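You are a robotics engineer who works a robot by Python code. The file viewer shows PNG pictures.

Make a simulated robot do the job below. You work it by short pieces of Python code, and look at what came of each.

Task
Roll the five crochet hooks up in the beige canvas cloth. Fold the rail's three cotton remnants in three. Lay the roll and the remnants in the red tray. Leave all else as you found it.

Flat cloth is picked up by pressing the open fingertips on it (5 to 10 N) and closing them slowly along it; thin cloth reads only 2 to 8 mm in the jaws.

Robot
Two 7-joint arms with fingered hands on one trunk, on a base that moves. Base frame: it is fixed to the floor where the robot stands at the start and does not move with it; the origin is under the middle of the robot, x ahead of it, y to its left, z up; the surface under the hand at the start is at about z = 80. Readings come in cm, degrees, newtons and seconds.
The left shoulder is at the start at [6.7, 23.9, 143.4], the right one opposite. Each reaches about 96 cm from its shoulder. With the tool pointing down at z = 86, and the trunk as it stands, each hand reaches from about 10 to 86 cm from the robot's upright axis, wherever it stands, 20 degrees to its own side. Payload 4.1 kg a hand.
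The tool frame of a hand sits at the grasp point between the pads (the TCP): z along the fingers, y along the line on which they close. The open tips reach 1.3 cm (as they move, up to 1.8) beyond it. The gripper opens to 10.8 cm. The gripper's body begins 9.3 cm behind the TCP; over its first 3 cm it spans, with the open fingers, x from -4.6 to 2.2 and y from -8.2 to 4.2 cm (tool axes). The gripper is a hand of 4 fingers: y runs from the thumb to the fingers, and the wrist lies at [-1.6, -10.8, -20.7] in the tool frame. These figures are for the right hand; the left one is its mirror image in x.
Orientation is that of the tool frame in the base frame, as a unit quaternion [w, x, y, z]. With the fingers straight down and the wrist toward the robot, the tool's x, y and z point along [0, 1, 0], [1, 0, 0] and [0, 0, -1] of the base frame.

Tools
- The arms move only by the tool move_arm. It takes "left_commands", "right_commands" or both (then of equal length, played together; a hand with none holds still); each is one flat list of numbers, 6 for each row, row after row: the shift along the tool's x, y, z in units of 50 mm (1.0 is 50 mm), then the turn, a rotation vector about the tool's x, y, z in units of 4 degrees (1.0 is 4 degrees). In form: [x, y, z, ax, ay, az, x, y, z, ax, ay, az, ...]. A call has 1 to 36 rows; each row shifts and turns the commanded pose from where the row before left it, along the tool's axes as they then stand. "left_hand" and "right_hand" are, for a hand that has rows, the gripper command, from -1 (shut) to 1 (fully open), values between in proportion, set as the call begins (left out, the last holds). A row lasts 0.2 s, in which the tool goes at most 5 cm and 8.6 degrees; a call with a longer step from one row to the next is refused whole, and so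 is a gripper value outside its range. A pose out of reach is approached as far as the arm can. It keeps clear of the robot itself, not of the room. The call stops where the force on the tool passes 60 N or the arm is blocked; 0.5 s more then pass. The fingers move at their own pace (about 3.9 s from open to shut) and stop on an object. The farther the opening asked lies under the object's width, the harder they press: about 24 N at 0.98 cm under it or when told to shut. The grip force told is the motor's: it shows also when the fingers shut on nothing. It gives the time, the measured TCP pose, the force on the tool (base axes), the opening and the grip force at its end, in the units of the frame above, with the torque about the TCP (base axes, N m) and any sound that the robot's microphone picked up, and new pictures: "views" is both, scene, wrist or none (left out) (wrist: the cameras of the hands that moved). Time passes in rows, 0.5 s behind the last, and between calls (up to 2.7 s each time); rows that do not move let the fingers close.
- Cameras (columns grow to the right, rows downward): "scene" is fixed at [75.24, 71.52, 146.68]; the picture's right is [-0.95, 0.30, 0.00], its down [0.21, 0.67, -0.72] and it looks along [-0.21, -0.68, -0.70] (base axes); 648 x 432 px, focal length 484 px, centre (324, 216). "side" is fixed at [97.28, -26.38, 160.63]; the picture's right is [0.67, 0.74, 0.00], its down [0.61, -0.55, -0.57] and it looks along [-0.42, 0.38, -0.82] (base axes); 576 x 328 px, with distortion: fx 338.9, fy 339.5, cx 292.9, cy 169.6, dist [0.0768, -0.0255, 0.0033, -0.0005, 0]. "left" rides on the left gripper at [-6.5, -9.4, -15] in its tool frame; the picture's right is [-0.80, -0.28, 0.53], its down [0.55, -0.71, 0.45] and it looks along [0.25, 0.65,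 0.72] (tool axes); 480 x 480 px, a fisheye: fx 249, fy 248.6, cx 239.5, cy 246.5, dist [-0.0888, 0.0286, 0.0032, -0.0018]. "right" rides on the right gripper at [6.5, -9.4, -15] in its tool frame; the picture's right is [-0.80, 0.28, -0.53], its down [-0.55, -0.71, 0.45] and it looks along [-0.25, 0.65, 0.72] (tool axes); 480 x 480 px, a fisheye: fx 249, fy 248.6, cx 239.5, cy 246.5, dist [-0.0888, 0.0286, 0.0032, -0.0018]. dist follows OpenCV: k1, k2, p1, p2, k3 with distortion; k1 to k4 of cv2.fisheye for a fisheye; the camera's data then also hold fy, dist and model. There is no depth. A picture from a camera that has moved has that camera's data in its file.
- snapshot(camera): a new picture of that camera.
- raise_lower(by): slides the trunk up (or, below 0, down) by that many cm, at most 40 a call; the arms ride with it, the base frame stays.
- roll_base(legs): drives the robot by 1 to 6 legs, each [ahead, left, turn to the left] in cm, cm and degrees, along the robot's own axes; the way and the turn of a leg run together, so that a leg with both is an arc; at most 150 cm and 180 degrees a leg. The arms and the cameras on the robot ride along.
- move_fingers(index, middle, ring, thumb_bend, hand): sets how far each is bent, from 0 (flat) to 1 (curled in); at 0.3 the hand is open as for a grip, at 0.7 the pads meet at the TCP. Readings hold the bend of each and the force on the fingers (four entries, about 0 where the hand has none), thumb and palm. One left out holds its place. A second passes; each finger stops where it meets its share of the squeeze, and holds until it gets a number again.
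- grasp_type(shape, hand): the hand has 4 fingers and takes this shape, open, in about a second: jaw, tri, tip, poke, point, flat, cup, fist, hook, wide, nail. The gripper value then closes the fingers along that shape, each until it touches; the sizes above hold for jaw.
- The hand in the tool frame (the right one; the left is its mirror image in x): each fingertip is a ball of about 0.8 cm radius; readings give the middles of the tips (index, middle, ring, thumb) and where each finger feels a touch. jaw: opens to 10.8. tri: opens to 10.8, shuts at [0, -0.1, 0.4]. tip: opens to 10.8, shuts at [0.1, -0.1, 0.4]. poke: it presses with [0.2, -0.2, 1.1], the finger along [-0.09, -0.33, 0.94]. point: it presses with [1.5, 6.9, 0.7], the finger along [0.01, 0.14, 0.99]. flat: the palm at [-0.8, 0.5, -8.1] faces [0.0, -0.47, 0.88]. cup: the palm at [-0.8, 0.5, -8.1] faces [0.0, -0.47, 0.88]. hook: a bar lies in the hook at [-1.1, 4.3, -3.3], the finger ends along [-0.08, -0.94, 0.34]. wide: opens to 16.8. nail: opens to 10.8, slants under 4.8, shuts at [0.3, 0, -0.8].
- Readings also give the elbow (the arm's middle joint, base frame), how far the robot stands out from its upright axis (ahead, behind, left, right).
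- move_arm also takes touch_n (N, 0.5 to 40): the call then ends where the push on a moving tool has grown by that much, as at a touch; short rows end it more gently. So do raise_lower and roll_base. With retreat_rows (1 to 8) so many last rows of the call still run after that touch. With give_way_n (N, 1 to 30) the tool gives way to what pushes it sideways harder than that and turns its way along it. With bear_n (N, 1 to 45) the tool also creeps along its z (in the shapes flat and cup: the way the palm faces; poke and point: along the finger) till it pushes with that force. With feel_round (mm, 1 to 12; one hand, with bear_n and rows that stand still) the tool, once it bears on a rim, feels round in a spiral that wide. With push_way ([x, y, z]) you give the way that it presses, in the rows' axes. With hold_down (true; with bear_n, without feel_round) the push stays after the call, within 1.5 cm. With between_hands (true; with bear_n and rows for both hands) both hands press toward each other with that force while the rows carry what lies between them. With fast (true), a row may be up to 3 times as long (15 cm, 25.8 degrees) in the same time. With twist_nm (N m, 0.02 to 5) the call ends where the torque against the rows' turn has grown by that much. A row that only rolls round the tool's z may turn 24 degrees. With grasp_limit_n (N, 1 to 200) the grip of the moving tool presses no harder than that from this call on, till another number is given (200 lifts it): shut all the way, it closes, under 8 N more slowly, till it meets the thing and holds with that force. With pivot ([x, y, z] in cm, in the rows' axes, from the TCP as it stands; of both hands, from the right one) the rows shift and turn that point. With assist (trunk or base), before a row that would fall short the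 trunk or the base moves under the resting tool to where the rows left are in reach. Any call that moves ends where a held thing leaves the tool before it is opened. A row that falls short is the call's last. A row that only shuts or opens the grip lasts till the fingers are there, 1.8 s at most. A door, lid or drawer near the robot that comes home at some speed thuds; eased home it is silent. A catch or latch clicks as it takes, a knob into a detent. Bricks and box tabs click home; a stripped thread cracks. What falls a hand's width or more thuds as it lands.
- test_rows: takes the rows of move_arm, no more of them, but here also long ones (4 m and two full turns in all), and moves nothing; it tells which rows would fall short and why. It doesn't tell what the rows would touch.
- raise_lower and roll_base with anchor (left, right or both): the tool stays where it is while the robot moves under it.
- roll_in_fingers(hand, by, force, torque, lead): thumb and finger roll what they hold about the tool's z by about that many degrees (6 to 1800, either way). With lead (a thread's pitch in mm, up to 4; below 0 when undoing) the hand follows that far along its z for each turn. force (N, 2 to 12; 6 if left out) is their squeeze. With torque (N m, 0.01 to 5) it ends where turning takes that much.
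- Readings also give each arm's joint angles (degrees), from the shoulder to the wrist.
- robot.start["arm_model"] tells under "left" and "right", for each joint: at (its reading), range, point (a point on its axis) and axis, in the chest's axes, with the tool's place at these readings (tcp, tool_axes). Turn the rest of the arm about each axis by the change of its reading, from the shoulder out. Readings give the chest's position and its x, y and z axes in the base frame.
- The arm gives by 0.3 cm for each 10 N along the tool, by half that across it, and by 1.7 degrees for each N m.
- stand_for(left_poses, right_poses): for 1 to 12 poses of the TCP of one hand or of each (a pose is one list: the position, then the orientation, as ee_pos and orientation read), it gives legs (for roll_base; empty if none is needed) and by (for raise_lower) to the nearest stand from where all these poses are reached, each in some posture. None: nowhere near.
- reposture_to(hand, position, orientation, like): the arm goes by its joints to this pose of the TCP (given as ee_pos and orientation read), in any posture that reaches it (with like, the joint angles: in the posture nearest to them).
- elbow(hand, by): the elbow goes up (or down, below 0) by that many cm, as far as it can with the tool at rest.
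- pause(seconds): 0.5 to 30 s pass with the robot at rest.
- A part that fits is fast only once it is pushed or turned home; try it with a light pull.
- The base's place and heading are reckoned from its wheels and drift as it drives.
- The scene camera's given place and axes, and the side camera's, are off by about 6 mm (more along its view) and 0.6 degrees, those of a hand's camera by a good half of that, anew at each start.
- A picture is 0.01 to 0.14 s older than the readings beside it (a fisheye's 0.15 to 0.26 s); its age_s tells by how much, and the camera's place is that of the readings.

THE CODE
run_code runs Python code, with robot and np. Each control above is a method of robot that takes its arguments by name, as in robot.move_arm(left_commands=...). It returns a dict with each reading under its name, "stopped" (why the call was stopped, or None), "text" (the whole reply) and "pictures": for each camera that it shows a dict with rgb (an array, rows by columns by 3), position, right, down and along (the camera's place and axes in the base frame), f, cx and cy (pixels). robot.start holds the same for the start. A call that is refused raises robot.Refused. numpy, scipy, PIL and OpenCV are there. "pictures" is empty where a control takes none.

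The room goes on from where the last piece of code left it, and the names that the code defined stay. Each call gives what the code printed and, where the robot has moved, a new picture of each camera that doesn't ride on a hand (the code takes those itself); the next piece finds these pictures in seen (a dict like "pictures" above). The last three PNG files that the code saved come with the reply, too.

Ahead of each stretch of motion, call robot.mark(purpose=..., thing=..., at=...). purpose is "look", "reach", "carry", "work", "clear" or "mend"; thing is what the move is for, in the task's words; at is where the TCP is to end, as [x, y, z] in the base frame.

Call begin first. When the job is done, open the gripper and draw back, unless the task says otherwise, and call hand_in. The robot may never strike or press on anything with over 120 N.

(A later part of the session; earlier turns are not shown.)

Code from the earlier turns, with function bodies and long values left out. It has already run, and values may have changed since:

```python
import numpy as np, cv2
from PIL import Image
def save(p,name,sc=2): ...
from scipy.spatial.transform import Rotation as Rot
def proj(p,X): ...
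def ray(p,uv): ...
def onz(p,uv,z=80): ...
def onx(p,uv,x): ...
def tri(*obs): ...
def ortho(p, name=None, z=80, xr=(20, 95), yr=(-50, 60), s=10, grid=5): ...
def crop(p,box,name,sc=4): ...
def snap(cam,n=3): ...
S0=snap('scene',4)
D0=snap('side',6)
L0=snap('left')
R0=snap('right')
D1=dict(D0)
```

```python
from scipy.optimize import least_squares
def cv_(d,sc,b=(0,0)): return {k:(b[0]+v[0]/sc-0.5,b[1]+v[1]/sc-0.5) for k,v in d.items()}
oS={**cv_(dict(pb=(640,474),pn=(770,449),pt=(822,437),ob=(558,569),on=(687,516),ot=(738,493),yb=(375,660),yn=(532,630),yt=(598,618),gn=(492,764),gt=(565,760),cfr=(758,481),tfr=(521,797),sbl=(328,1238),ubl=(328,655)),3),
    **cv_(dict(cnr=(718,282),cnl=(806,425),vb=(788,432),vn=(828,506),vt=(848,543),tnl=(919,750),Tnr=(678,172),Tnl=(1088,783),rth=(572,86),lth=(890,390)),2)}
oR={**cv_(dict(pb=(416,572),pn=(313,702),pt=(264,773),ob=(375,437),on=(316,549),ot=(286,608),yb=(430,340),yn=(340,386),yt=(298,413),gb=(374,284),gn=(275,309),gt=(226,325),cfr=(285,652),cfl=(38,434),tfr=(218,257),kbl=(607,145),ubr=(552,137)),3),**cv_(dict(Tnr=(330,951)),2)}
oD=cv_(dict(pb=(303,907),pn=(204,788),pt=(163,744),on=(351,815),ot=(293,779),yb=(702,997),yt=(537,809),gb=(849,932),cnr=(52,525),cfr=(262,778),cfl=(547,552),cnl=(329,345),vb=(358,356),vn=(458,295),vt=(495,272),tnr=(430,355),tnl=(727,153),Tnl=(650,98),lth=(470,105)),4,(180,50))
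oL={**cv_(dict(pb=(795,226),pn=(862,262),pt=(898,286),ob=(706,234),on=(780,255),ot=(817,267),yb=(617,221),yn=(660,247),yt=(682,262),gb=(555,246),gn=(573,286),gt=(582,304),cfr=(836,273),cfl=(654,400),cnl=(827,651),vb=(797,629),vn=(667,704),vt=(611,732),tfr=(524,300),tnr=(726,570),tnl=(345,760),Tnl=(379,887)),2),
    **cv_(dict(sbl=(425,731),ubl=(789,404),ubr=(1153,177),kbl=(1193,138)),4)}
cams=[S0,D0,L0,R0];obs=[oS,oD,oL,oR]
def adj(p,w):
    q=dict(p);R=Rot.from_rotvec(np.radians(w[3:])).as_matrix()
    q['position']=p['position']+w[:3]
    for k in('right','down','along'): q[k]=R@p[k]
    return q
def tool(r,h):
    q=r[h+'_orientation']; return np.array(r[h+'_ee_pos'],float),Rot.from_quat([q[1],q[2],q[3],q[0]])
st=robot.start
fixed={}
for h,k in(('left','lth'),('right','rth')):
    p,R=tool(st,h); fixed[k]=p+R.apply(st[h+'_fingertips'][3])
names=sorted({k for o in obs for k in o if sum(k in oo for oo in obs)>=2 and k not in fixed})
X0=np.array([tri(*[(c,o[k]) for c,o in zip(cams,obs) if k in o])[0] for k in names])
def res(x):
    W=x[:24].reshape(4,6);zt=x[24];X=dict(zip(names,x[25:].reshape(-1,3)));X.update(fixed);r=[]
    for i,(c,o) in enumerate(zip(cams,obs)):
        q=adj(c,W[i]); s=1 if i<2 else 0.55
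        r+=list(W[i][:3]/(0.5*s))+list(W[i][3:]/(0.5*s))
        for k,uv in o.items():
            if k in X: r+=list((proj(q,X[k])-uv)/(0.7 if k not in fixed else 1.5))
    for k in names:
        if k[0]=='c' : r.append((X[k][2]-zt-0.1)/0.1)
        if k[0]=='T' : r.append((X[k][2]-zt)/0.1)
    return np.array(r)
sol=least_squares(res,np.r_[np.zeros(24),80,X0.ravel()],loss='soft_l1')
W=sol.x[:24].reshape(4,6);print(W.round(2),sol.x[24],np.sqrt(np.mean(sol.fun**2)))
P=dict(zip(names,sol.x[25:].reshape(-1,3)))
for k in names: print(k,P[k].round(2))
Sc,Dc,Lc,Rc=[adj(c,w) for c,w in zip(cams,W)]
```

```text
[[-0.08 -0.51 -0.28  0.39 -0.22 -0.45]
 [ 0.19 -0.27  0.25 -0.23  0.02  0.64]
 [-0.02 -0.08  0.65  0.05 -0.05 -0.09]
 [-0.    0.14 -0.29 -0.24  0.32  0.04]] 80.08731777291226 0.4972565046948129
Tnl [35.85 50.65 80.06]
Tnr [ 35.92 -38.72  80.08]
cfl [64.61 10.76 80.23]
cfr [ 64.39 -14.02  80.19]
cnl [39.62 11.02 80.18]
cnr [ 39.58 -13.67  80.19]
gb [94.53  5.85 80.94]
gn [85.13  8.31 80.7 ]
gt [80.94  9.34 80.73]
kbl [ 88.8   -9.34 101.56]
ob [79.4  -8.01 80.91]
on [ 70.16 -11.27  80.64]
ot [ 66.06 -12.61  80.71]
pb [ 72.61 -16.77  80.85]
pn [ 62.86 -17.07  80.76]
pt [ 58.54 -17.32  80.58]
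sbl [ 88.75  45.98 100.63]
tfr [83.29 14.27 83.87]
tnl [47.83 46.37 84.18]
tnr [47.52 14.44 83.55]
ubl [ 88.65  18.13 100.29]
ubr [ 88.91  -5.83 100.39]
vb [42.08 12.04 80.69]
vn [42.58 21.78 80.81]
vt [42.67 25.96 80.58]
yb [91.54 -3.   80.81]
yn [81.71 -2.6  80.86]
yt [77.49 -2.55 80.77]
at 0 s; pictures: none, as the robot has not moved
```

```python
def front(p,name=None,x=89,yr=(-45,60),zr=(78,135),s=12,grid=5):
    zs=np.arange(zr[1],zr[0],-1/s); ys=np.arange(yr[1],yr[0],-1/s)
    Y,Z=np.meshgrid(ys,zs); Pp=np.stack([np.full_like(Y,x),Y,Z],-1)
    uv=proj(p,Pp).astype(np.float32)
    im=np.ascontiguousarray(cv2.remap(p['rgb'],uv[...,0],uv[...,1],cv2.INTER_CUBIC)); ov=im.copy()
    for z in np.arange(np.ceil(zr[0]/grid)*grid,zr[1],grid):
        r=int(round((zr[1]-z)*s)); cv2.line(ov,(0,r),(im.shape[1],r),(0,255,0),1)
        for a in(im,ov):cv2.putText(a,'%g'%z,(2,r-2),0,0.4,(255,255,0),1)
    for y in np.arange(np.ceil(yr[0]/grid)*grid,yr[1],grid):
        c=int(round((yr[1]-y)*s)); cv2.line(ov,(c,0),(c,im.shape[0]),(0,255,0),1)
        for a in(im,ov):cv2.putText(a,'%g'%y,(c+2,12),0,0.4,(255,255,0),1)
    im=cv2.addWeighted(ov,0.3,im,0.7,0)
    if name: Image.fromarray(im).save(name)
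    return im
c=lambda v,sc,b=(0,0):(b[0]+v[0]/sc-0.5,b[1]+v[1]/sc-0.5)
print('rail gap straw/purple',tri((Lc,c((495,155),4)),(Sc,c((85,205),3)),(Dc,c((1265,265),4,(180,50)))))
print('straw back bottom left',onx(Sc,c((230,1223),3),91.5),onx(Sc,c((230,1223),3),92))
print('purple back bottom right',tri((Rc,c((582,96),3)),(Dc,c((741,905),4,(180,50)))))
print('black back bottom', onx(Dc,c((625,1025),4,(180,50)),91.5))
print('back wall',onz(Rc,c((500,345),3),80.1),onz(Sc,c((272,1250),3),80.1),onz(Rc,c((815,565),3),80.1))
front(Lc,'f1.png');front(Rc,'f2.png');front(Dc,'f3.png',x=91.5)
```

```text
rail gap straw/purple (array([ 89.98,  19.71, 122.66]), [0.46, 0.6, 0.39])
straw back bottom left [ 91.5         44.87926743 101.24334486] [92.         44.07962886 99.86160891]
purple back bottom right (array([ 91.55,  -5.26, 103.08]), [0.4, 0.4])
black back bottom [ 91.5        -11.99634433  99.96602289]
back wall [97.23439318 -6.69334183 80.1       ] [97.27037002 34.57223287 80.1       ] [ 97.16168901 -38.37944958  80.1       ]
at 0 s; pictures: f1.png, f2.png, f3.png
```

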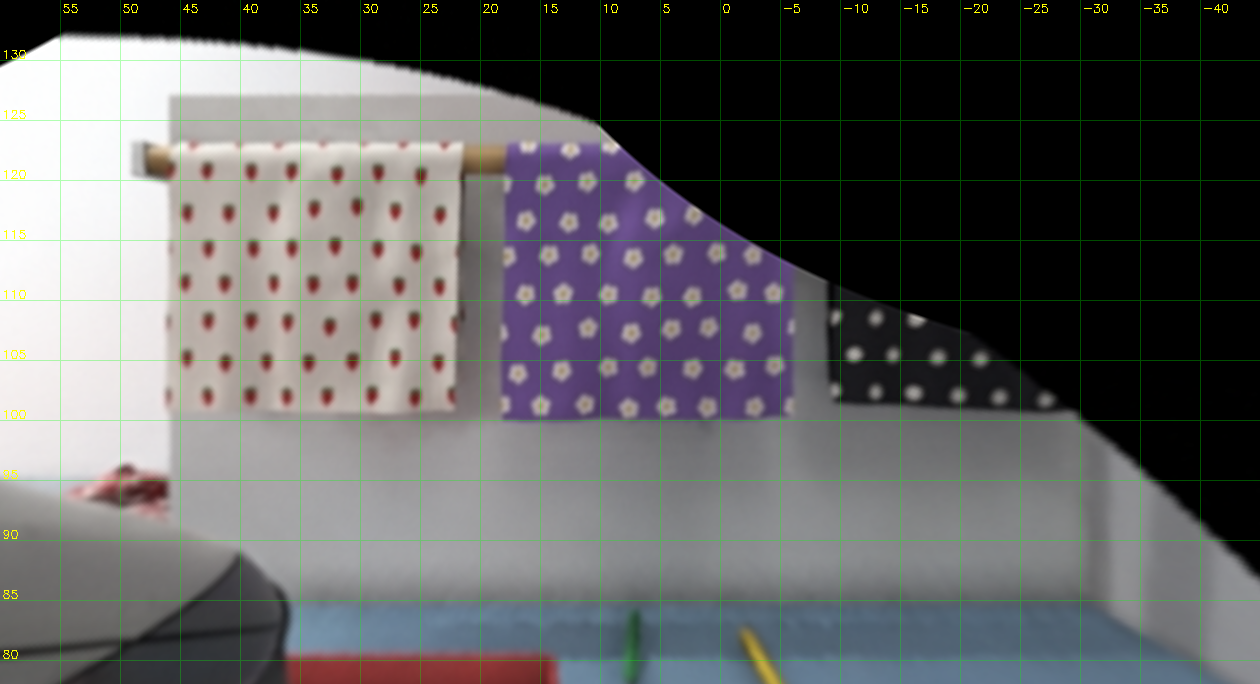

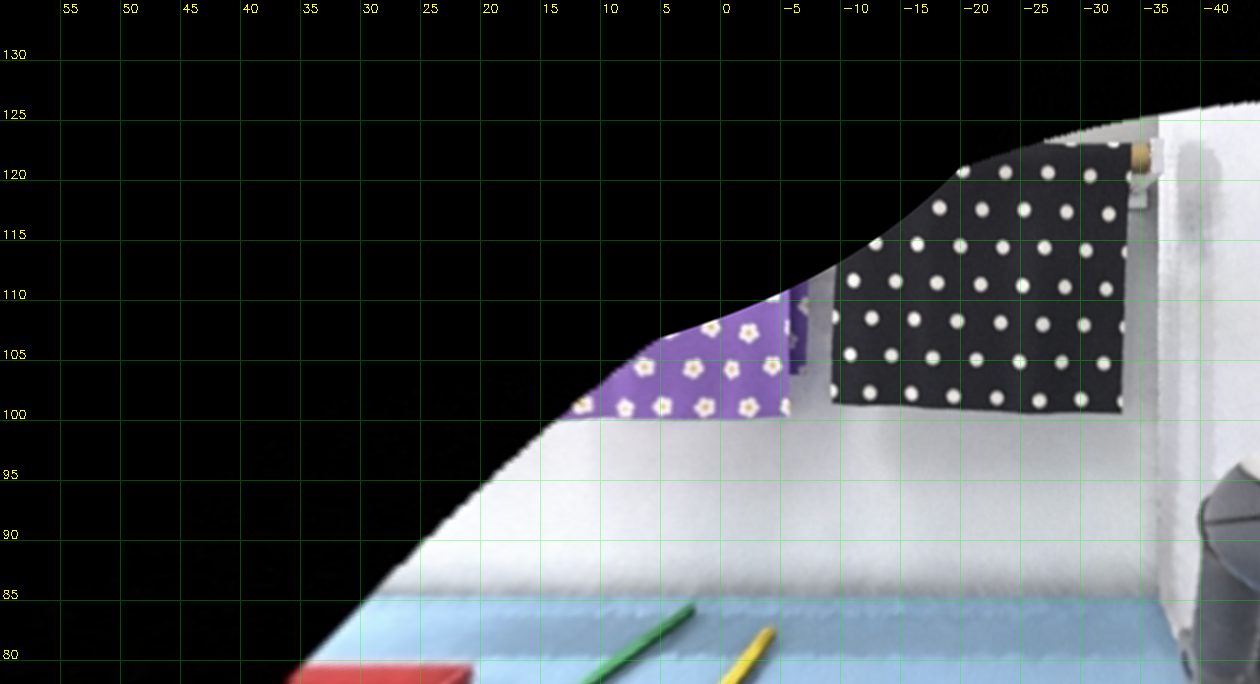

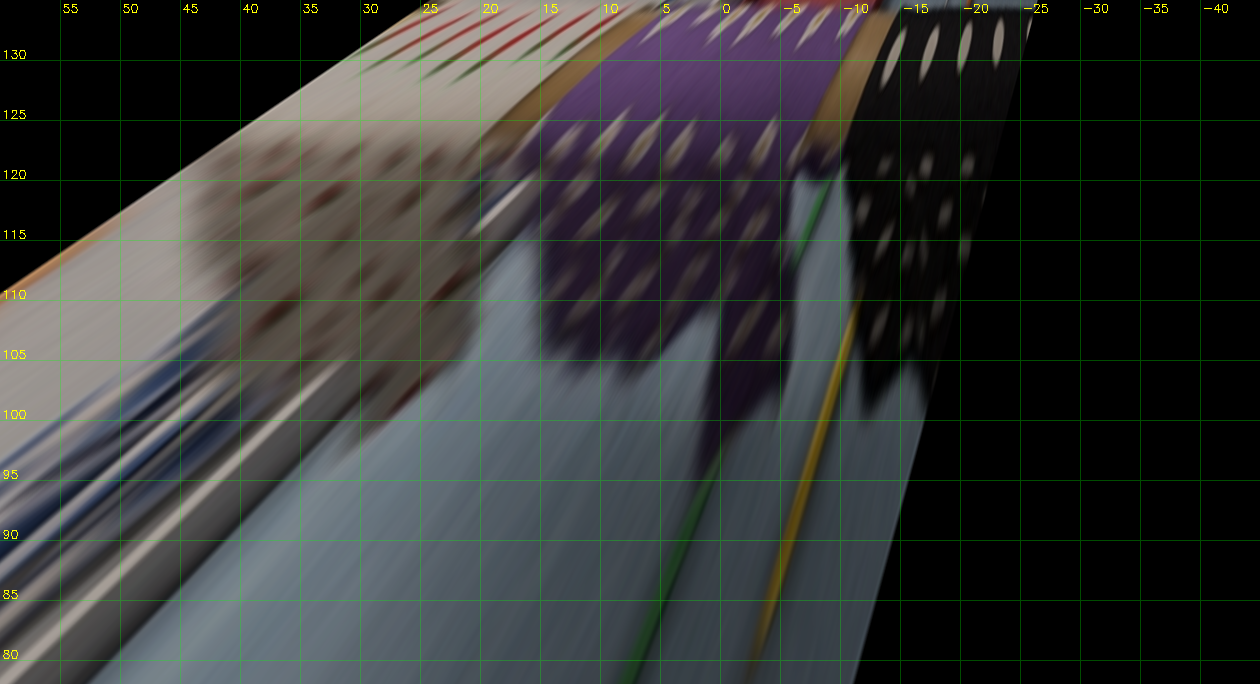

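```python
print('baseboard',[onz(Sc,c(v,2),z).round(1) for v in[(885,456),(985,428)] for z in (0,8)])
print('floor/wall',[onz(Sc,c(v,2),0).round(1) for v in[(1230,398),(1290,380),(960,450)]])
S={'r':robot.start}
def Rm(yaw=0,pitch=0,roll=0):
    # natural pose: z down, y ahead. pitch>0: fingers point ahead (wrist low); roll>0: fingers point to +y; yaw about base z
    R0=Rot.from_matrix(np.array([[0,1,0],[1,0,0],[0,0,-1]],float).T)
    return Rot.from_euler('z',yaw,degrees=True)*Rot.from_euler('x',roll,degrees=True)*Rot.from_euler('y',-pitch,degrees=True)*R0
def quat(R): q=R.as_quat(); return [float(q[3]),float(q[0]),float(q[1]),float(q[2])]
def cur(h): return tool(S['r'],h)
def rows_from(poses,start):
    p,R=start;out=[]
    for q,Q in poses:
        q=np.asarray(q,float)
        out+=list(R.inv().apply(q-p)/5)+list((R.inv()*Q).as_rotvec(degrees=True)/4); p,R=q,Q
    return [float(v) for v in out]
def dense(start,wps,rad=3.0,N=40):
    # waypoints (p,R) -> dense path with rounded corners
    pts=[start]+[(np.asarray(p,float),R) for p,R in wps]
    def lerp(a,b,t): return (a[0]+(b[0]-a[0])*t, a[1]*Rot.from_rotvec((a[1].inv()*b[1]).as_rotvec()*t))
    out=[pts[0]];prev=pts[0]
    for i in range(1,len(pts)):
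        if i<len(pts)-1 and rad>0:
            l0=np.linalg.norm(pts[i][0]-pts[i-1][0])+1e-6;l1=np.linalg.norm(pts[i+1][0]-pts[i][0])+1e-6
            a=lerp(pts[i],pts[i-1],min(0.45,rad/l0));b=lerp(pts[i],pts[i+1],min(0.45,rad/l1))
            out+=[lerp(prev,a,t) for t in np.linspace(0,1,N)[1:]]
            out+=[lerp(lerp(a,pts[i],t),lerp(pts[i],b,t),t) for t in np.linspace(0,1,N)[1:]];prev=b
        else:
            out+=[lerp(prev,pts[i],t) for t in np.linspace(0,1,N)[1:]];prev=pts[i]
    return out,lerp
def plan(starts,wpss,v=4.0,w=7.5,rad=3.0,ease=True):
    ds=[dense(s,wp,rad) for s,wp in zip(starts,wpss)];lerp=ds[0][1];ds=[d[0] for d in ds]
    cost=np.max([[max(np.linalg.norm(d[i+1][0]-d[i][0])/v,np.degrees((d[i][1].inv()*d[i+1][1]).magnitude())/w) for i in range(len(d)-1)] for d in ds],0)+1e-9
    s=np.r_[0,np.cumsum(cost)];n=max(1,int(np.ceil(s[-1]+(1 if ease and s[-1]>2 else 0))))
    wt=np.ones(n)
    if ease and s[-1]>2: wt[0]=wt[-1]=0.5
    ts=np.cumsum(wt)/wt.sum()*s[-1];res_=[]
    for d in ds:
        ps=[]
        for t in ts:
            i=min(np.searchsorted(s,t,side='right')-1,len(d)-2);ps.append(lerp(d[i],d[i+1],min(1,(t-s[i])/(s[i+1]-s[i]))))
        res_.append(ps)
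    return res_
def test(left=None,right=None,**k):
    hs=[h for h,x in(('left',left),('right',right)) if x];wp=[x for x in(left,right) if x]
    ps=plan([cur(h) for h in hs],wp,v=k.get('v',6),w=k.get('w',12),rad=k.get('rad',3))
    return robot.test_rows(**{h+'_commands':rows_from(p,cur(h)) for h,p in zip(hs,ps)})
r=test(left=[([42.3,16.9,81],Rm())]);print(r)
r=test(left=[([75,7,90],Rm(-90)),([89,7,81],Rm(-100))]);print(r['text'])
r=test(right=[([68,-17,81],Rm(90))]);print(r['text'])
print(robot.stand_for(left_poses=[[89,7.3,81]+quat(Rm(-105)),[86,-2.8,81]+quat(Rm(-92)),[46,0,81]+quat(Rm(0))],right_poses=[[68,-17,81]+quat(Rm(90)),[75,-9.6,81]+quat(Rm(109))]))
```

```text
baseboard [array([-15. , -47.8,   0. ]), array([-10. , -41.3,   8. ]), array([-39.4, -48.7,   0. ]), array([-33.2, -42.2,   8. ])]
floor/wall [array([-96.4, -40.2,   0. ]), array([-113.6,  -41. ,    0. ]), array([-30.8, -44.5,   0. ])]
{'stopped': None, 'text': 'every row is in reach\nleft fingertips at the last pose, as now bent (base frame): [[48.3, 16.0, 80.7], [48.3, 17.9, 80.7], [48.4, 19.7, 81.1], [36.1, 17.6, 80.9]]', 'every row is in reach': '', 'left fingertips at the last pose, as now bent (base frame)': [[48.3, 16.0, 80.7], [48.3, 17.9, 80.7], [48.4, 19.7, 81.1], [36.1, 17.6, 80.9]], 'pictures': {}}
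left hand would fall short: row 9, 10, 11, 12 (row 9: the arm is stretched; short by 4.8 cm and 8.0 degrees; no clear posture reaches the last pose from here; it does with the base 20.0 cm ahead and 0.0 to the left and the trunk moved by -30.0; with assist the robot looks for a place from which the rows are in reach)
left fingertips at the last pose, as now bent (base frame): [[87.0, 1.2, 80.7], [88.8, 0.8, 80.7], [90.6, 0.4, 81.1], [90.7, 12.9, 80.9]]
right hand would fall short: row 9 (row 9: the arm is stretched; short by 1.1 cm and 4.0 degrees; the last pose is in reach with the trunk moved by -15.0 cm; with assist the robot looks for a place from which the rows are in reach)
right fingertips at the last pose, as now bent (base frame): [[67.0, -10.9, 80.7], [68.9, -10.8, 80.7], [70.7, -10.8, 81.1], [68.6, -23.1, 80.9]]
{'stopped': None, 'text': 'legs: [[22.5, -7.5, 0.0], [0.0, 0.0, -15.0]]\nby: -10.0', 'legs': [[22.5, -7.5, 0.0], [0.0, 0.0, -15.0]], 'by': -10.0, 'pictures': {}}
at 0 s; pictures: scene, side
```

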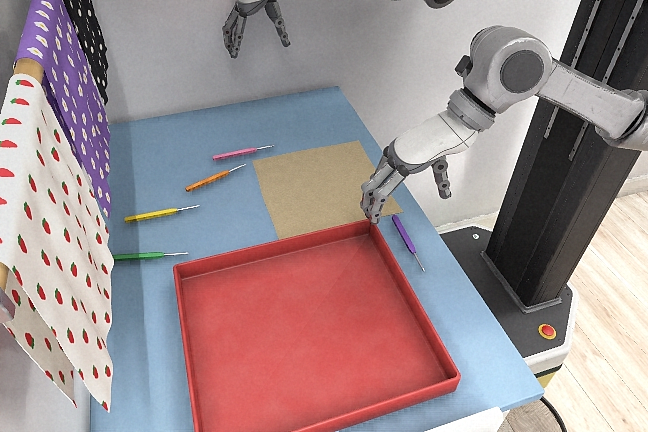

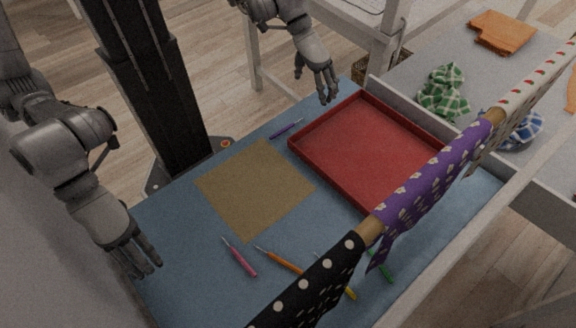

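```python
ortho(Lc,'o1.png',z=0,xr=(-60,80),yr=(-50,130),s=6,grid=10)
ortho(Dc,'o2.png',z=0,xr=(-60,80),yr=(-50,130),s=6,grid=10)
ortho(Sc,'o3.png',z=0,xr=(-60,80),yr=(-70,110),s=6,grid=10)
print('estop',tri((Sc,c((1095,661),2)),(Dc,c((180,373),4,(180,50)))))
print('white button',tri((Sc,c((951,472),2)),(Dc,c((467,561),3))))
```

```text
estop (array([-7.84, 19.22, 26.66]), [0.01, 0.01])
white button (array([ -7.37, -19.39,  26.68]), [0.01, 0.01])
at 0 s; pictures: o1.png, o2.png, o3.png
```

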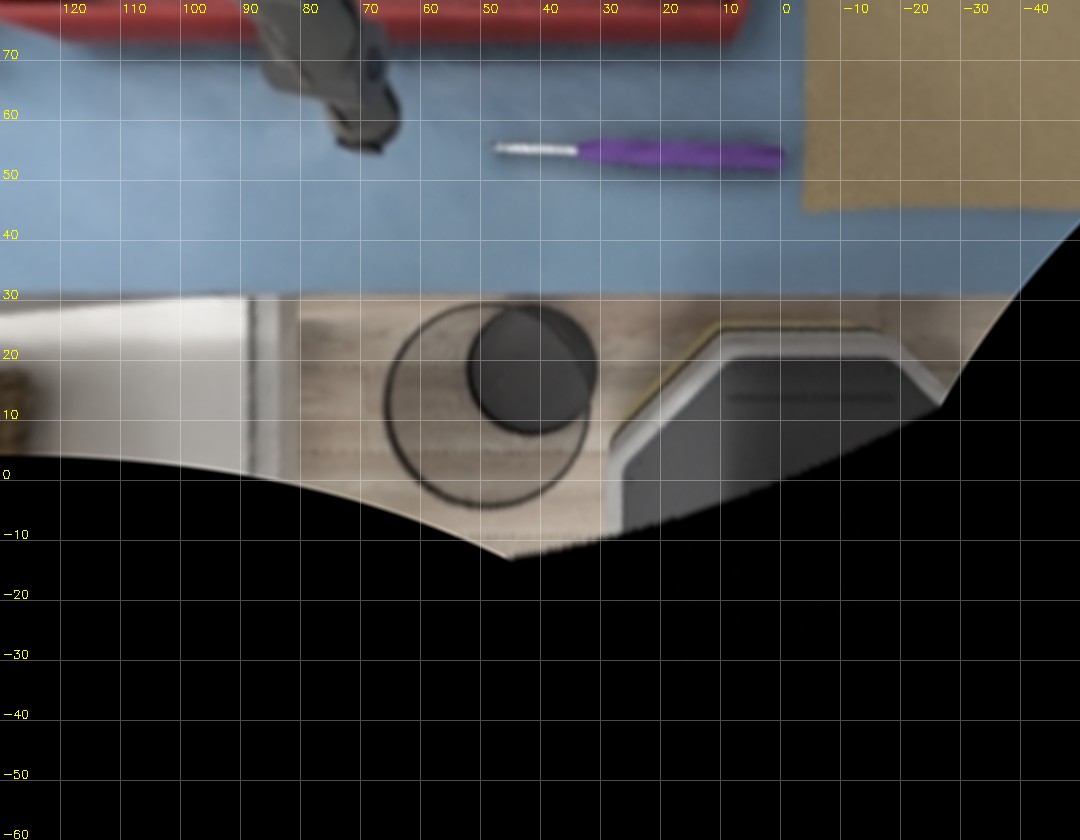

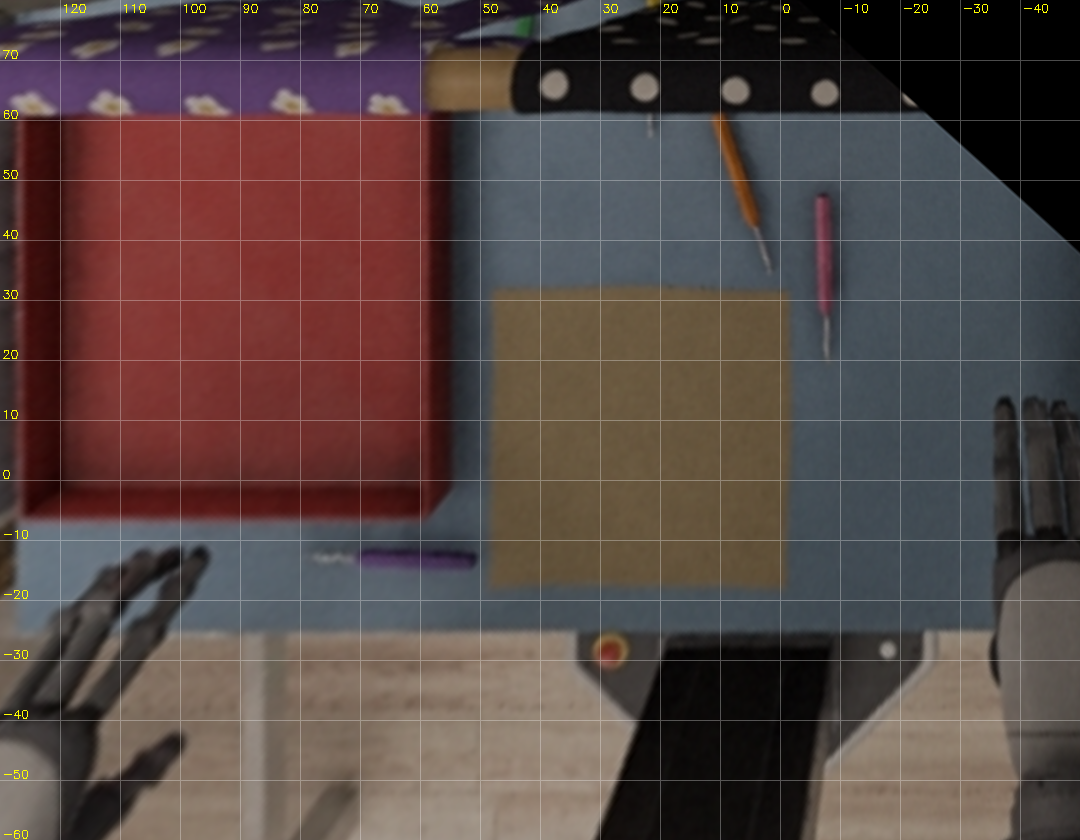

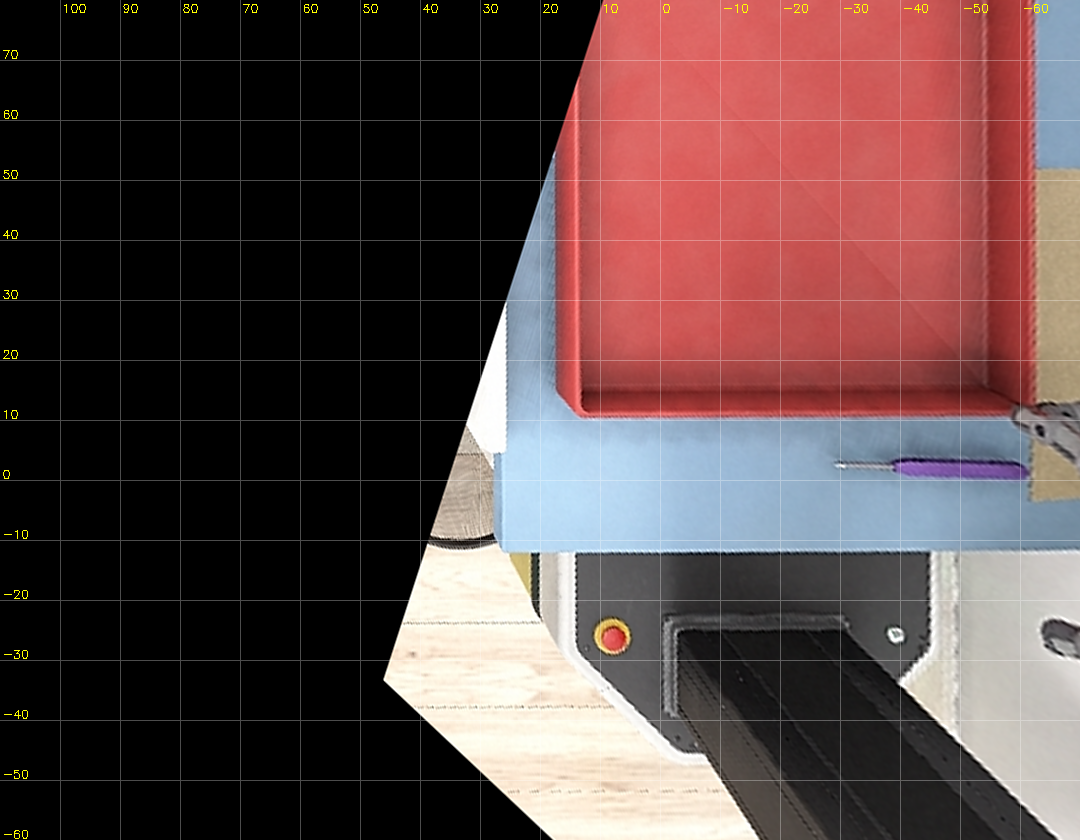

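```python
crop(R0,(40,380,240,480),'c1.png',6)
crop(S0,(420,160,648,300),'c2.png',5)
crop(R0,(200,40,460,260),'c3.png',4)
```

```text
at 0 s; pictures: c1.png, c2.png, c3.png
```

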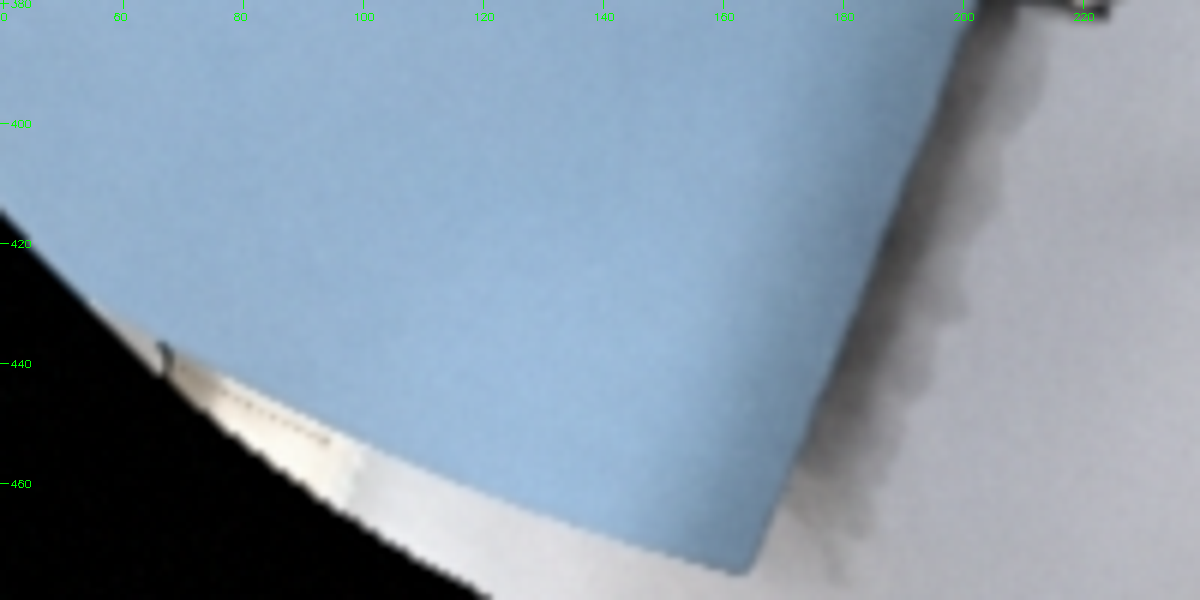

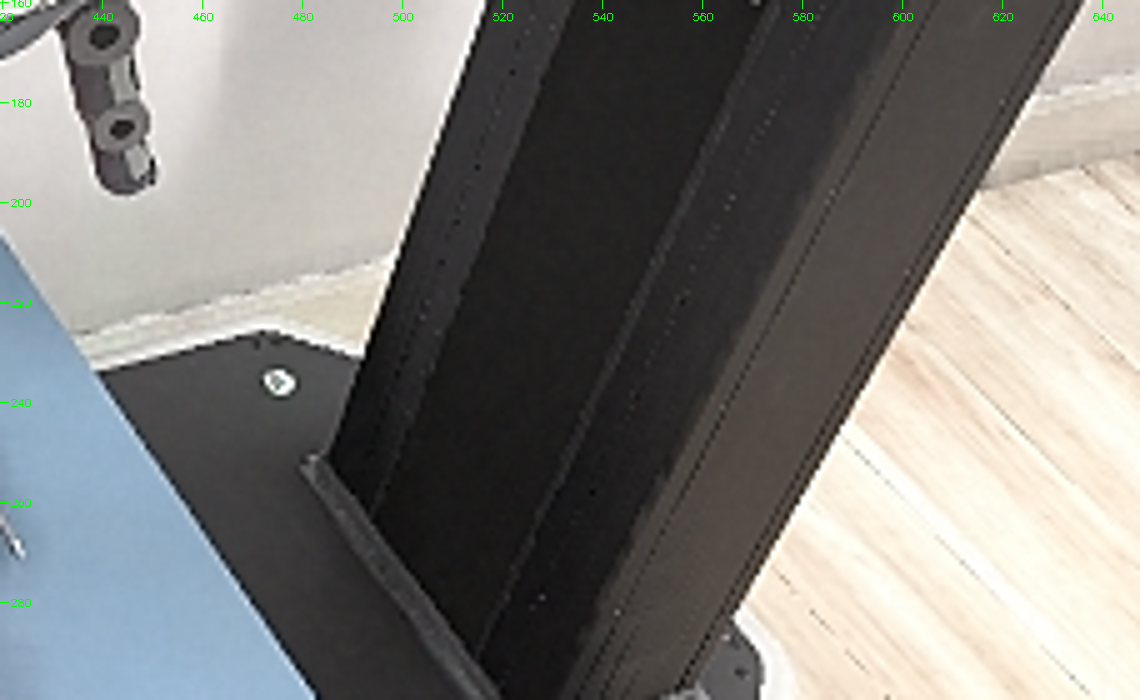

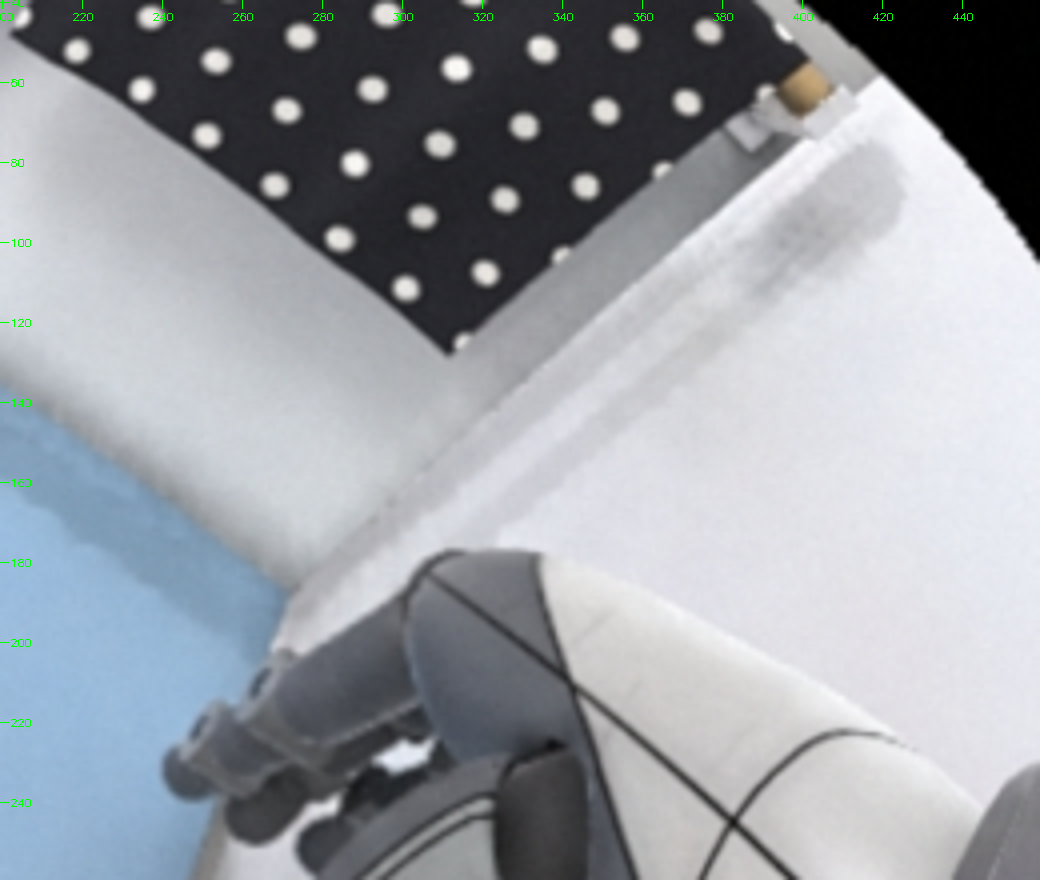

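```python
print(onz(Rc,c((345,475),6,(40,380)),0),onz(Sc,c((1030,180),5,(420,160)),0),onz(Sc,c((1120,155),5,(420,160)),0))
print(onz(Sc,c((1080,87),5,(420,160)),9),onz(Sc,c((300,280),5,(420,160)),9))
AM=robot.start['arm_model']
def fk(h,q):
    m=AM[h];R=np.eye(3);t=np.zeros(3);pts=[]
    for i in range(7):
        a=np.array(m['axis'][i]);p=np.array(m['point'][i]);pts.append(R@p+t)
        Ri=Rot.from_rotvec(a/np.linalg.norm(a)*np.radians(q[i]-m['at'][i])).as_matrix()
        t=t+R@(p-Ri@p);R=R@Ri
    return R@np.array(m['tcp'])+t,Rot.from_matrix(R@np.array(m['tool_axes']).T),np.array(pts)
def ik(h,p,R,chest,q0=None,elb=None,reg=0.003):
    m=AM[h];q0=np.array(m['at'] if q0 is None else q0,float);rg=np.array(m['range'])
    def f(q):
        a,B,pts=fk(h,q)
        r=np.r_[a+chest-p,(B.inv()*R).as_rotvec(degrees=True)*0.5,(q-q0)*reg]
        if elb is not None: r=np.r_[r,0.05*(pts[3][1]+chest[1]-elb)]
        return r
    s=least_squares(f,np.clip(q0,rg[:,0]+2.1,rg[:,1]-2.1),bounds=(rg[:,0]+2,rg[:,1]-2))
    a,B,pts=fk(h,s.x)
    return s.x,np.linalg.norm(s.fun[:6]),pts+chest
def show(h,p,R,chest,**k):
    q,e,pts=ik(h,np.array(p,float),R,np.array(chest,float),**k)
    print(h,p,'err %.1f'%e,'q',q.round(0),'elbow',pts[3].round(0),'wrist',pts[5].round(0));return q
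for ch in ([0,0,120],[12,0,125],[20,0,125]):
    print('chest',ch)
    show('left',[87,7.9,81],Rm(-105),ch)
    show('left',[87,7.9,81],Rm(-105,0,0),ch)
    show('left',[87,7.9,81],Rot.from_euler('y',-30,degrees=True)*Rm(-105),ch)
    show('left',[87,7.9,81],Rot.from_euler('y',-45,degrees=True)*Rm(-105),ch)
    show('left',[84,-2.7,81],Rot.from_euler('y',-30,degrees=True)*Rm(-92),ch)
    show('left',[68,-17,81],Rm(-92),ch)
    show('left',[45,0,81],Rm(0),ch)
```

```text
[  2.5032342  -41.11357395   0.        ] [-102.51093407  -40.3377194     0.        ] [-112.69928626  -40.5622817     0.        ]
[-104.54971136  -42.00229064    9.        ] [-26.96047736 -41.90056604   9.        ]
chest [0, 0, 120]
left [87, 7.9, 81] err 9.6 q [ 74.  12. -43.  21.  90. -73. -92.] elbow [ 46.  21. 112.] wrist [ 79.  18. 104.]
left [87, 7.9, 81] err 9.6 q [ 74.  12. -43.  21.  90. -73. -92.] elbow [ 46.  21. 112.] wrist [ 79.  18. 104.]
left [87, 7.9, 81] err 1.6 q [  72.   11.  -44.   21.   88.  -56. -108.] elbow [ 45.  21. 111.] wrist [ 78.  18. 101.]
left [87, 7.9, 81] err 0.0 q [  57.   10.  -21.   45.   57.  -54. -106.] elbow [ 42.  24. 102.] wrist [75. 18. 99.]
left [84, -2.7, 81] err 0.0 q [ 63.   2. -22.  37.  55. -54. -83.] elbow [ 43.  17. 104.] wrist [ 75.   8. 100.]
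left [68, -17, 81] err 0.0 q [ 62. -11. -20.  43.  50. -76. -55.] elbow [ 40.   9. 103.] wrist [ 70.  -6. 102.]
left [45, 0, 81] err 0.0 q [  2. -10. -44. 118. -30. -96.  33.] elbow [10. 15. 83.] wrist [ 34.   2. 102.]
chest [12, 0, 125]
left [87, 7.9, 81] err 1.8 q [ 69.  10. -41.  21.  89. -78. -94.] elbow [ 57.  21. 114.] wrist [ 89.  18. 102.]
left [87, 7.9, 81] err 1.8 q [ 69.  10. -41.  21.  89. -78. -94.] elbow [ 57.  21. 114.] wrist [ 89.  18. 102.]
left [87, 7.9, 81] err 0.0 q [ 42.  14. -24.  71.  53. -70. -86.] elbow [48. 28. 99.] wrist [ 80.  18. 101.]
left [87, 7.9, 81] err 0.0 q [ 36.  21. -37.  82.  49. -51. -82.] elbow [45. 33. 98.] wrist [75. 18. 99.]
left [84, -2.7, 81] err 0.0 q [ 39.  10. -36.  77.  43. -57. -60.] elbow [46. 25. 97.] wrist [ 75.   8. 100.]
left [68, -17, 81] err 0.0 q [ 38.  -8. -34.  77.  42. -81. -41.] elbow [43. 14. 96.] wrist [ 70.  -6. 102.]
left [45, 0, 81] err 0.0 q [-19.  -4. -57. 123. -42. -86.  38.] elbow [ 8. 18. 88.] wrist [ 34.   2. 102.]
chest [20, 0, 125]
left [87, 7.9, 81] err 0.0 q [ 46.   8. -14.  62.  58. -96. -77.] elbow [ 58.  25. 101.] wrist [ 91.  18. 102.]
left [87, 7.9, 81] err 0.0 q [ 46.   8. -14.  62.  58. -96. -77.] elbow [ 58.  25. 101.] wrist [ 91.  18. 102.]
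left [87, 7.9, 81] err 0.0 q [ 32.  20. -30.  92.  51. -71. -74.] elbow [50. 33. 96.] wrist [ 80.  18. 101.]
left [87, 7.9, 81] err 0.0 q [ 30.  30. -46.  99.  42. -49. -65.] elbow [49. 39. 97.] wrist [75. 18. 99.]
left [84, -2.7, 81] err 0.0 q [ 31.  15. -43.  95.  36. -59. -48.] elbow [50. 30. 94.] wrist [ 75.   8. 100.]
left [68, -17, 81] err 0.0 q [ 29.  -5. -42.  93.  38. -84. -32.] elbow [46. 17. 92.] wrist [ 70.  -6. 102.]
left [45, 0, 81] err 0.0 q [-30.   1. -66. 126. -51. -82.  42.] elbow [ 9. 20. 91.] wrist [ 34.   2. 102.]
at 0 s; pictures: none, as the robot has not moved
```

```python
def rep(r=None,full=False):
    r=r or S['r']
    print('t',r['clock'],'stopped:',r['stopped'],'| base',r['robot x, y, heading'],'chest',r['chest position'],'out',r['stands out'])
    for h in('left','right'):
        p,R=tool(r,h);tips=p+R.apply(np.array(r[h+'_fingertips']))
        print(' ',h,p,'F',r[h+'_wrist_force'],'w',r[h+'_grip_width'],'gf',r[h+'_grip_force'],'ff',r[h+'_finger forces'],'elb',r[h+'_elbow'],'q',r[h+'_joint angles'])
        if full: print('     tips',tips.round(2).tolist(),'tool',r[h+'_fingertips'],r[h+'_bend'])
def do(fn,**k):
    r=getattr(robot,fn)(**k)
    if 'left_ee_pos' in r: S['r']=r
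    for l in r['text'].split('\n'):
        if any(w in l for w in('sound','short','heard','left the','touch')): print('   >',l[:300])
    return r
def go(left=None,right=None,lh=None,rh=None,v=4.0,w=7.5,rad=3.0,ease=True,hold=0,check=True,**k):
    hs=[h for h,x in(('left',left),('right',right)) if x];wp=[x for x in(left,right) if x]
    sts=[cur(h) for h in hs]
    ps=plan(sts,wp,v=v,w=w,rad=rad,ease=ease)
    cm={h+'_commands':rows_from(p,s)+[0.]*6*hold for h,p,s in zip(hs,ps,sts)}
    n=len(list(cm.values())[0])//6
    if lh is not None:k['left_hand']=float(lh)
    if rh is not None:k['right_hand']=float(rh)
    for i in range(0,n,36):
        part={a:b[i*6:(i+36)*6] for a,b in cm.items()}
        if check:
            t=robot.test_rows(**part)
            if 'every row is in reach' not in t['text']: print('NOT RUN:',t['text']);raise RuntimeError('reach')
        r=do('move_arm',**part,**k)
        if r['stopped']: break
    return r
def still(hs,n,lh=None,rh=None,**k):
    if lh is not None:k['left_hand']=float(lh)
    if rh is not None:k['right_hand']=float(rh)
    return do('move_arm',**{h+'_commands':[0.]*6*n for h in hs},**k)
def g(wd): return wd/10.8*2-1
WL,WR=W[2],W[3]
# hand camera corrections kept in tool axes
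def hc_corr(h,w):
    p,R=tool(robot.start,h); return R.inv().apply(w[:3]),R.inv().apply(w[3:])
HC={'left':hc_corr('left',WL),'right':hc_corr('right',WR)}
def cam(name,n=2):
    p=snap(name,n)
    if name=='scene': return adj(p,W[0])
    if name=='side': return adj(p,W[1])
    _,R=cur(name); return adj(p,np.r_[R.apply(HC[name][0]),R.apply(HC[name][1])])
robot.mark(purpose='reach',thing='purple crochet hook',at=[42.4,18.5,81.3])
do('grasp_type',shape='tip',hand='left')
r=go(left=[([42.4,18.3,88],Rm(-2.5))],right=[([44,-25,103],Rm(5))],lh=g(3.0),v=1.6,hold=2)
rep(full=True);print(r['text'])
L=cam('left');save(L,'l.png');ortho(L,'o1.png',z=80.75,xr=(30,55),yr=(5,35),s=30,grid=1)
```

```text
t 4.3 stopped: None | base [0.01, -0.19, 0.0] chest [0.21, -0.02, 143.3] out [52.0, 29.0, 37.0, 38.0]
  left [42.35 18.29 87.98] F [2.2, 1.9, 1.9] w 2.88 gf 0.0 ff [0.0, 0.1, 0.1, 0.0, 0.1, 0.0] elb [-0.6, 30.0, 106.1] q [-14.8, 11.8, -29.8, 115.2, -13.3, -63.6, 28.3]
     tips [[44.54, 18.17, 87.54], [42.04, 19.28, 93.06], [41.71, 20.98, 93.95], [39.98, 18.47, 87.73]] tool [[-0.03, 2.2, 0.43], [0.98, -0.37, -5.08], [2.67, -0.78, -5.96], [0.08, -2.37, 0.26]] [0.59, 0.93, 0.95, 0.6]
  right [ 43.85 -25.01 103.11] F [1.5, -1.1, -1.4] w 10.78 gf 0.0 ff [0.1, 0.1, 0.0, 0.0, 0.0, 0.0] elb [4.6, -31.1, 105.7] q [-7.7, 11.9, -15.1, 137.7, 1.6, -90.6, 13.3]
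     tips [[49.91, -23.64, 102.74], [50.13, -25.49, 102.71], [50.25, -27.3, 103.21], [37.82, -26.27, 102.88]] tool [[0.86, 6.15, 0.4], [-1.0, 6.22, 0.44], [-2.82, 6.19, -0.05], [-0.75, -6.12, 0.2]] [0.3, 0.3, 0.3, 0.3]
clock: 4.3
left_ee_pos: [42.35, 18.29, 87.98]
left_orientation: [-0.002, 0.722, 0.692, -0.001]
left_wrist_force: [2.2, 1.9, 1.9]
left_mean force: [2.24, 1.73, 1.71]
left_ft_torque: [-0.43, 0.46, -0.29]
left_grip_width: 2.88
left_grip_force: 0.0
left_shape: tip
left_bend: [0.59, 0.93, 0.95, 0.6]
left_finger forces: [0.0, 0.1, 0.1, 0.0, 0.1, 0.0]
left_fingertips: [[-0.03, 2.2, 0.43], [0.98, -0.37, -5.08], [2.67, -0.78, -5.96], [0.08, -2.37, 0.26]]
left_joint angles: [-14.8, 11.8, -29.8, 115.2, -13.3, -63.6, 28.3]
left_elbow: [-0.6, 30.0, 106.1]
right_ee_pos: [43.85, -25.01, 103.11]
right_orientation: [0.004, 0.677, 0.736, 0.0]
right_wrist_force: [1.5, -1.1, -1.4]
right_mean force: [2.09, -1.12, -0.22]
right_ft_torque: [0.27, 0.03, 0.04]
right_grip_width: 10.78
right_grip_force: 0.0
right_shape: jaw
right_bend: [0.3, 0.3, 0.3, 0.3]
right_finger forces: [0.1, 0.1, 0.0, 0.0, 0.0, 0.0]
right_fingertips: [[0.86, 6.15, 0.4], [-1.0, 6.22, 0.44], [-2.82, 6.19, -0.05], [-0.75, -6.12, 0.2]]
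right_joint angles: [-7.7, 11.9, -15.1, 137.7, 1.6, -90.6, 13.3]
right_elbow: [4.6, -31.1, 105.7]
left joints allow a turn about the tool's z of: [310.0, -30.0]
right joints allow a turn about the tool's z of: [50.0, -300.0]
trunk travel left (down, up): [-94.0, 0.0]
robot x, y, heading: [0.01, -0.19, 0.0]
stands out: [52.0, 29.0, 37.0, 38.0]
chest position: [0.21, -0.02, 143.3]
chest axes: [[1.0, 0.0, -0.0015], [0.0, 1.0, 0.0002], [0.0015, -0.0002, 1.0]]
at 4 s; pictures: scene, side, l.png, o1.png
```

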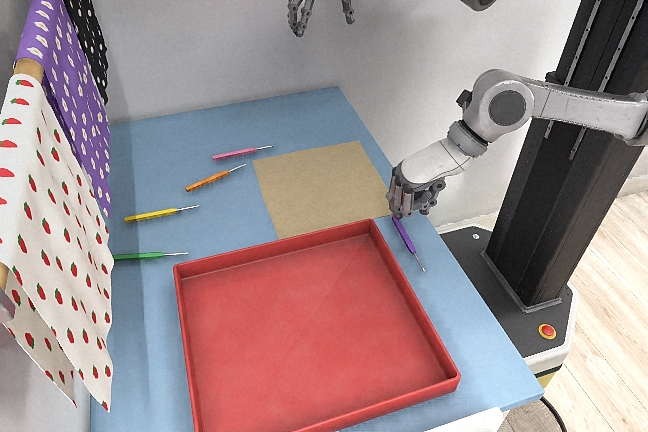

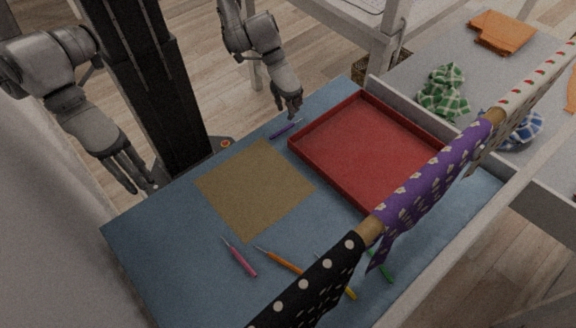

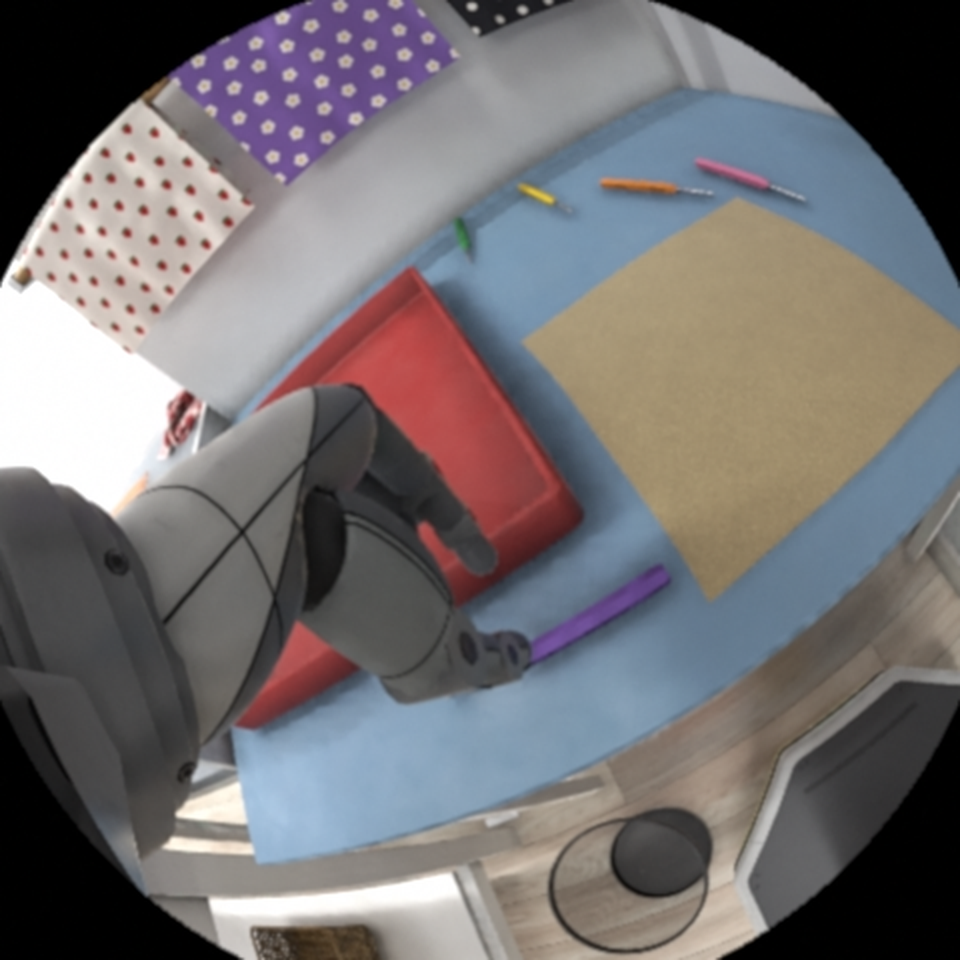

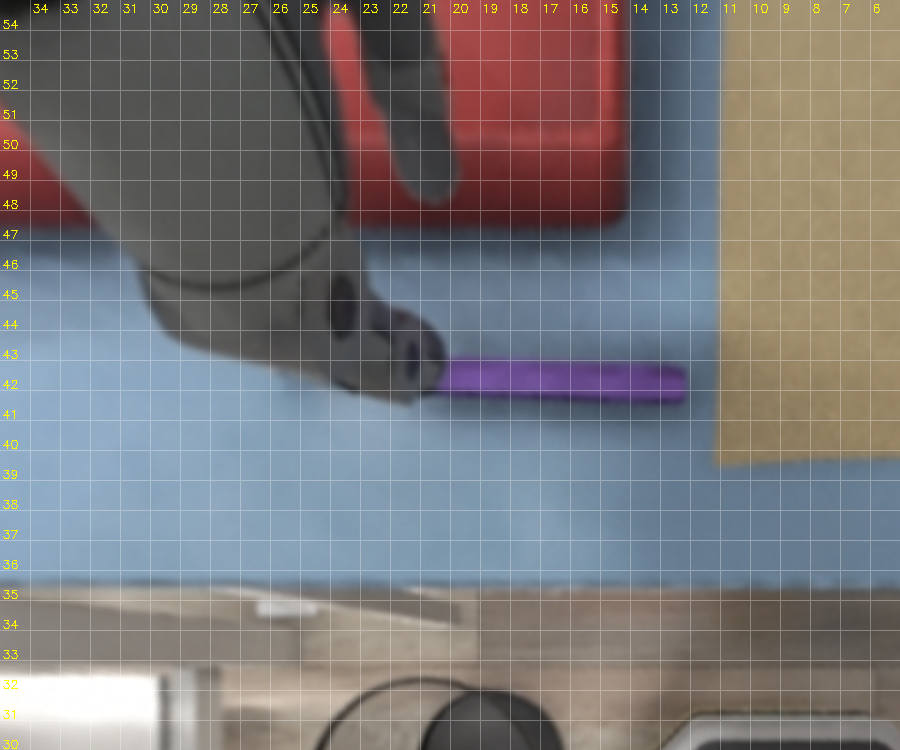

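```python
R=cam('right',3);L=cam('left',3)
save(R,'r.png');crop(L,(100,240,480,480),'c1.png',4)
ortho(R,'o1.png',z=0,xr=(-10,80),yr=(-60,60),s=8,grid=10)
L1=L;R1=R
```

```text
at 4 s; pictures: r.png, c1.png, o1.png
```

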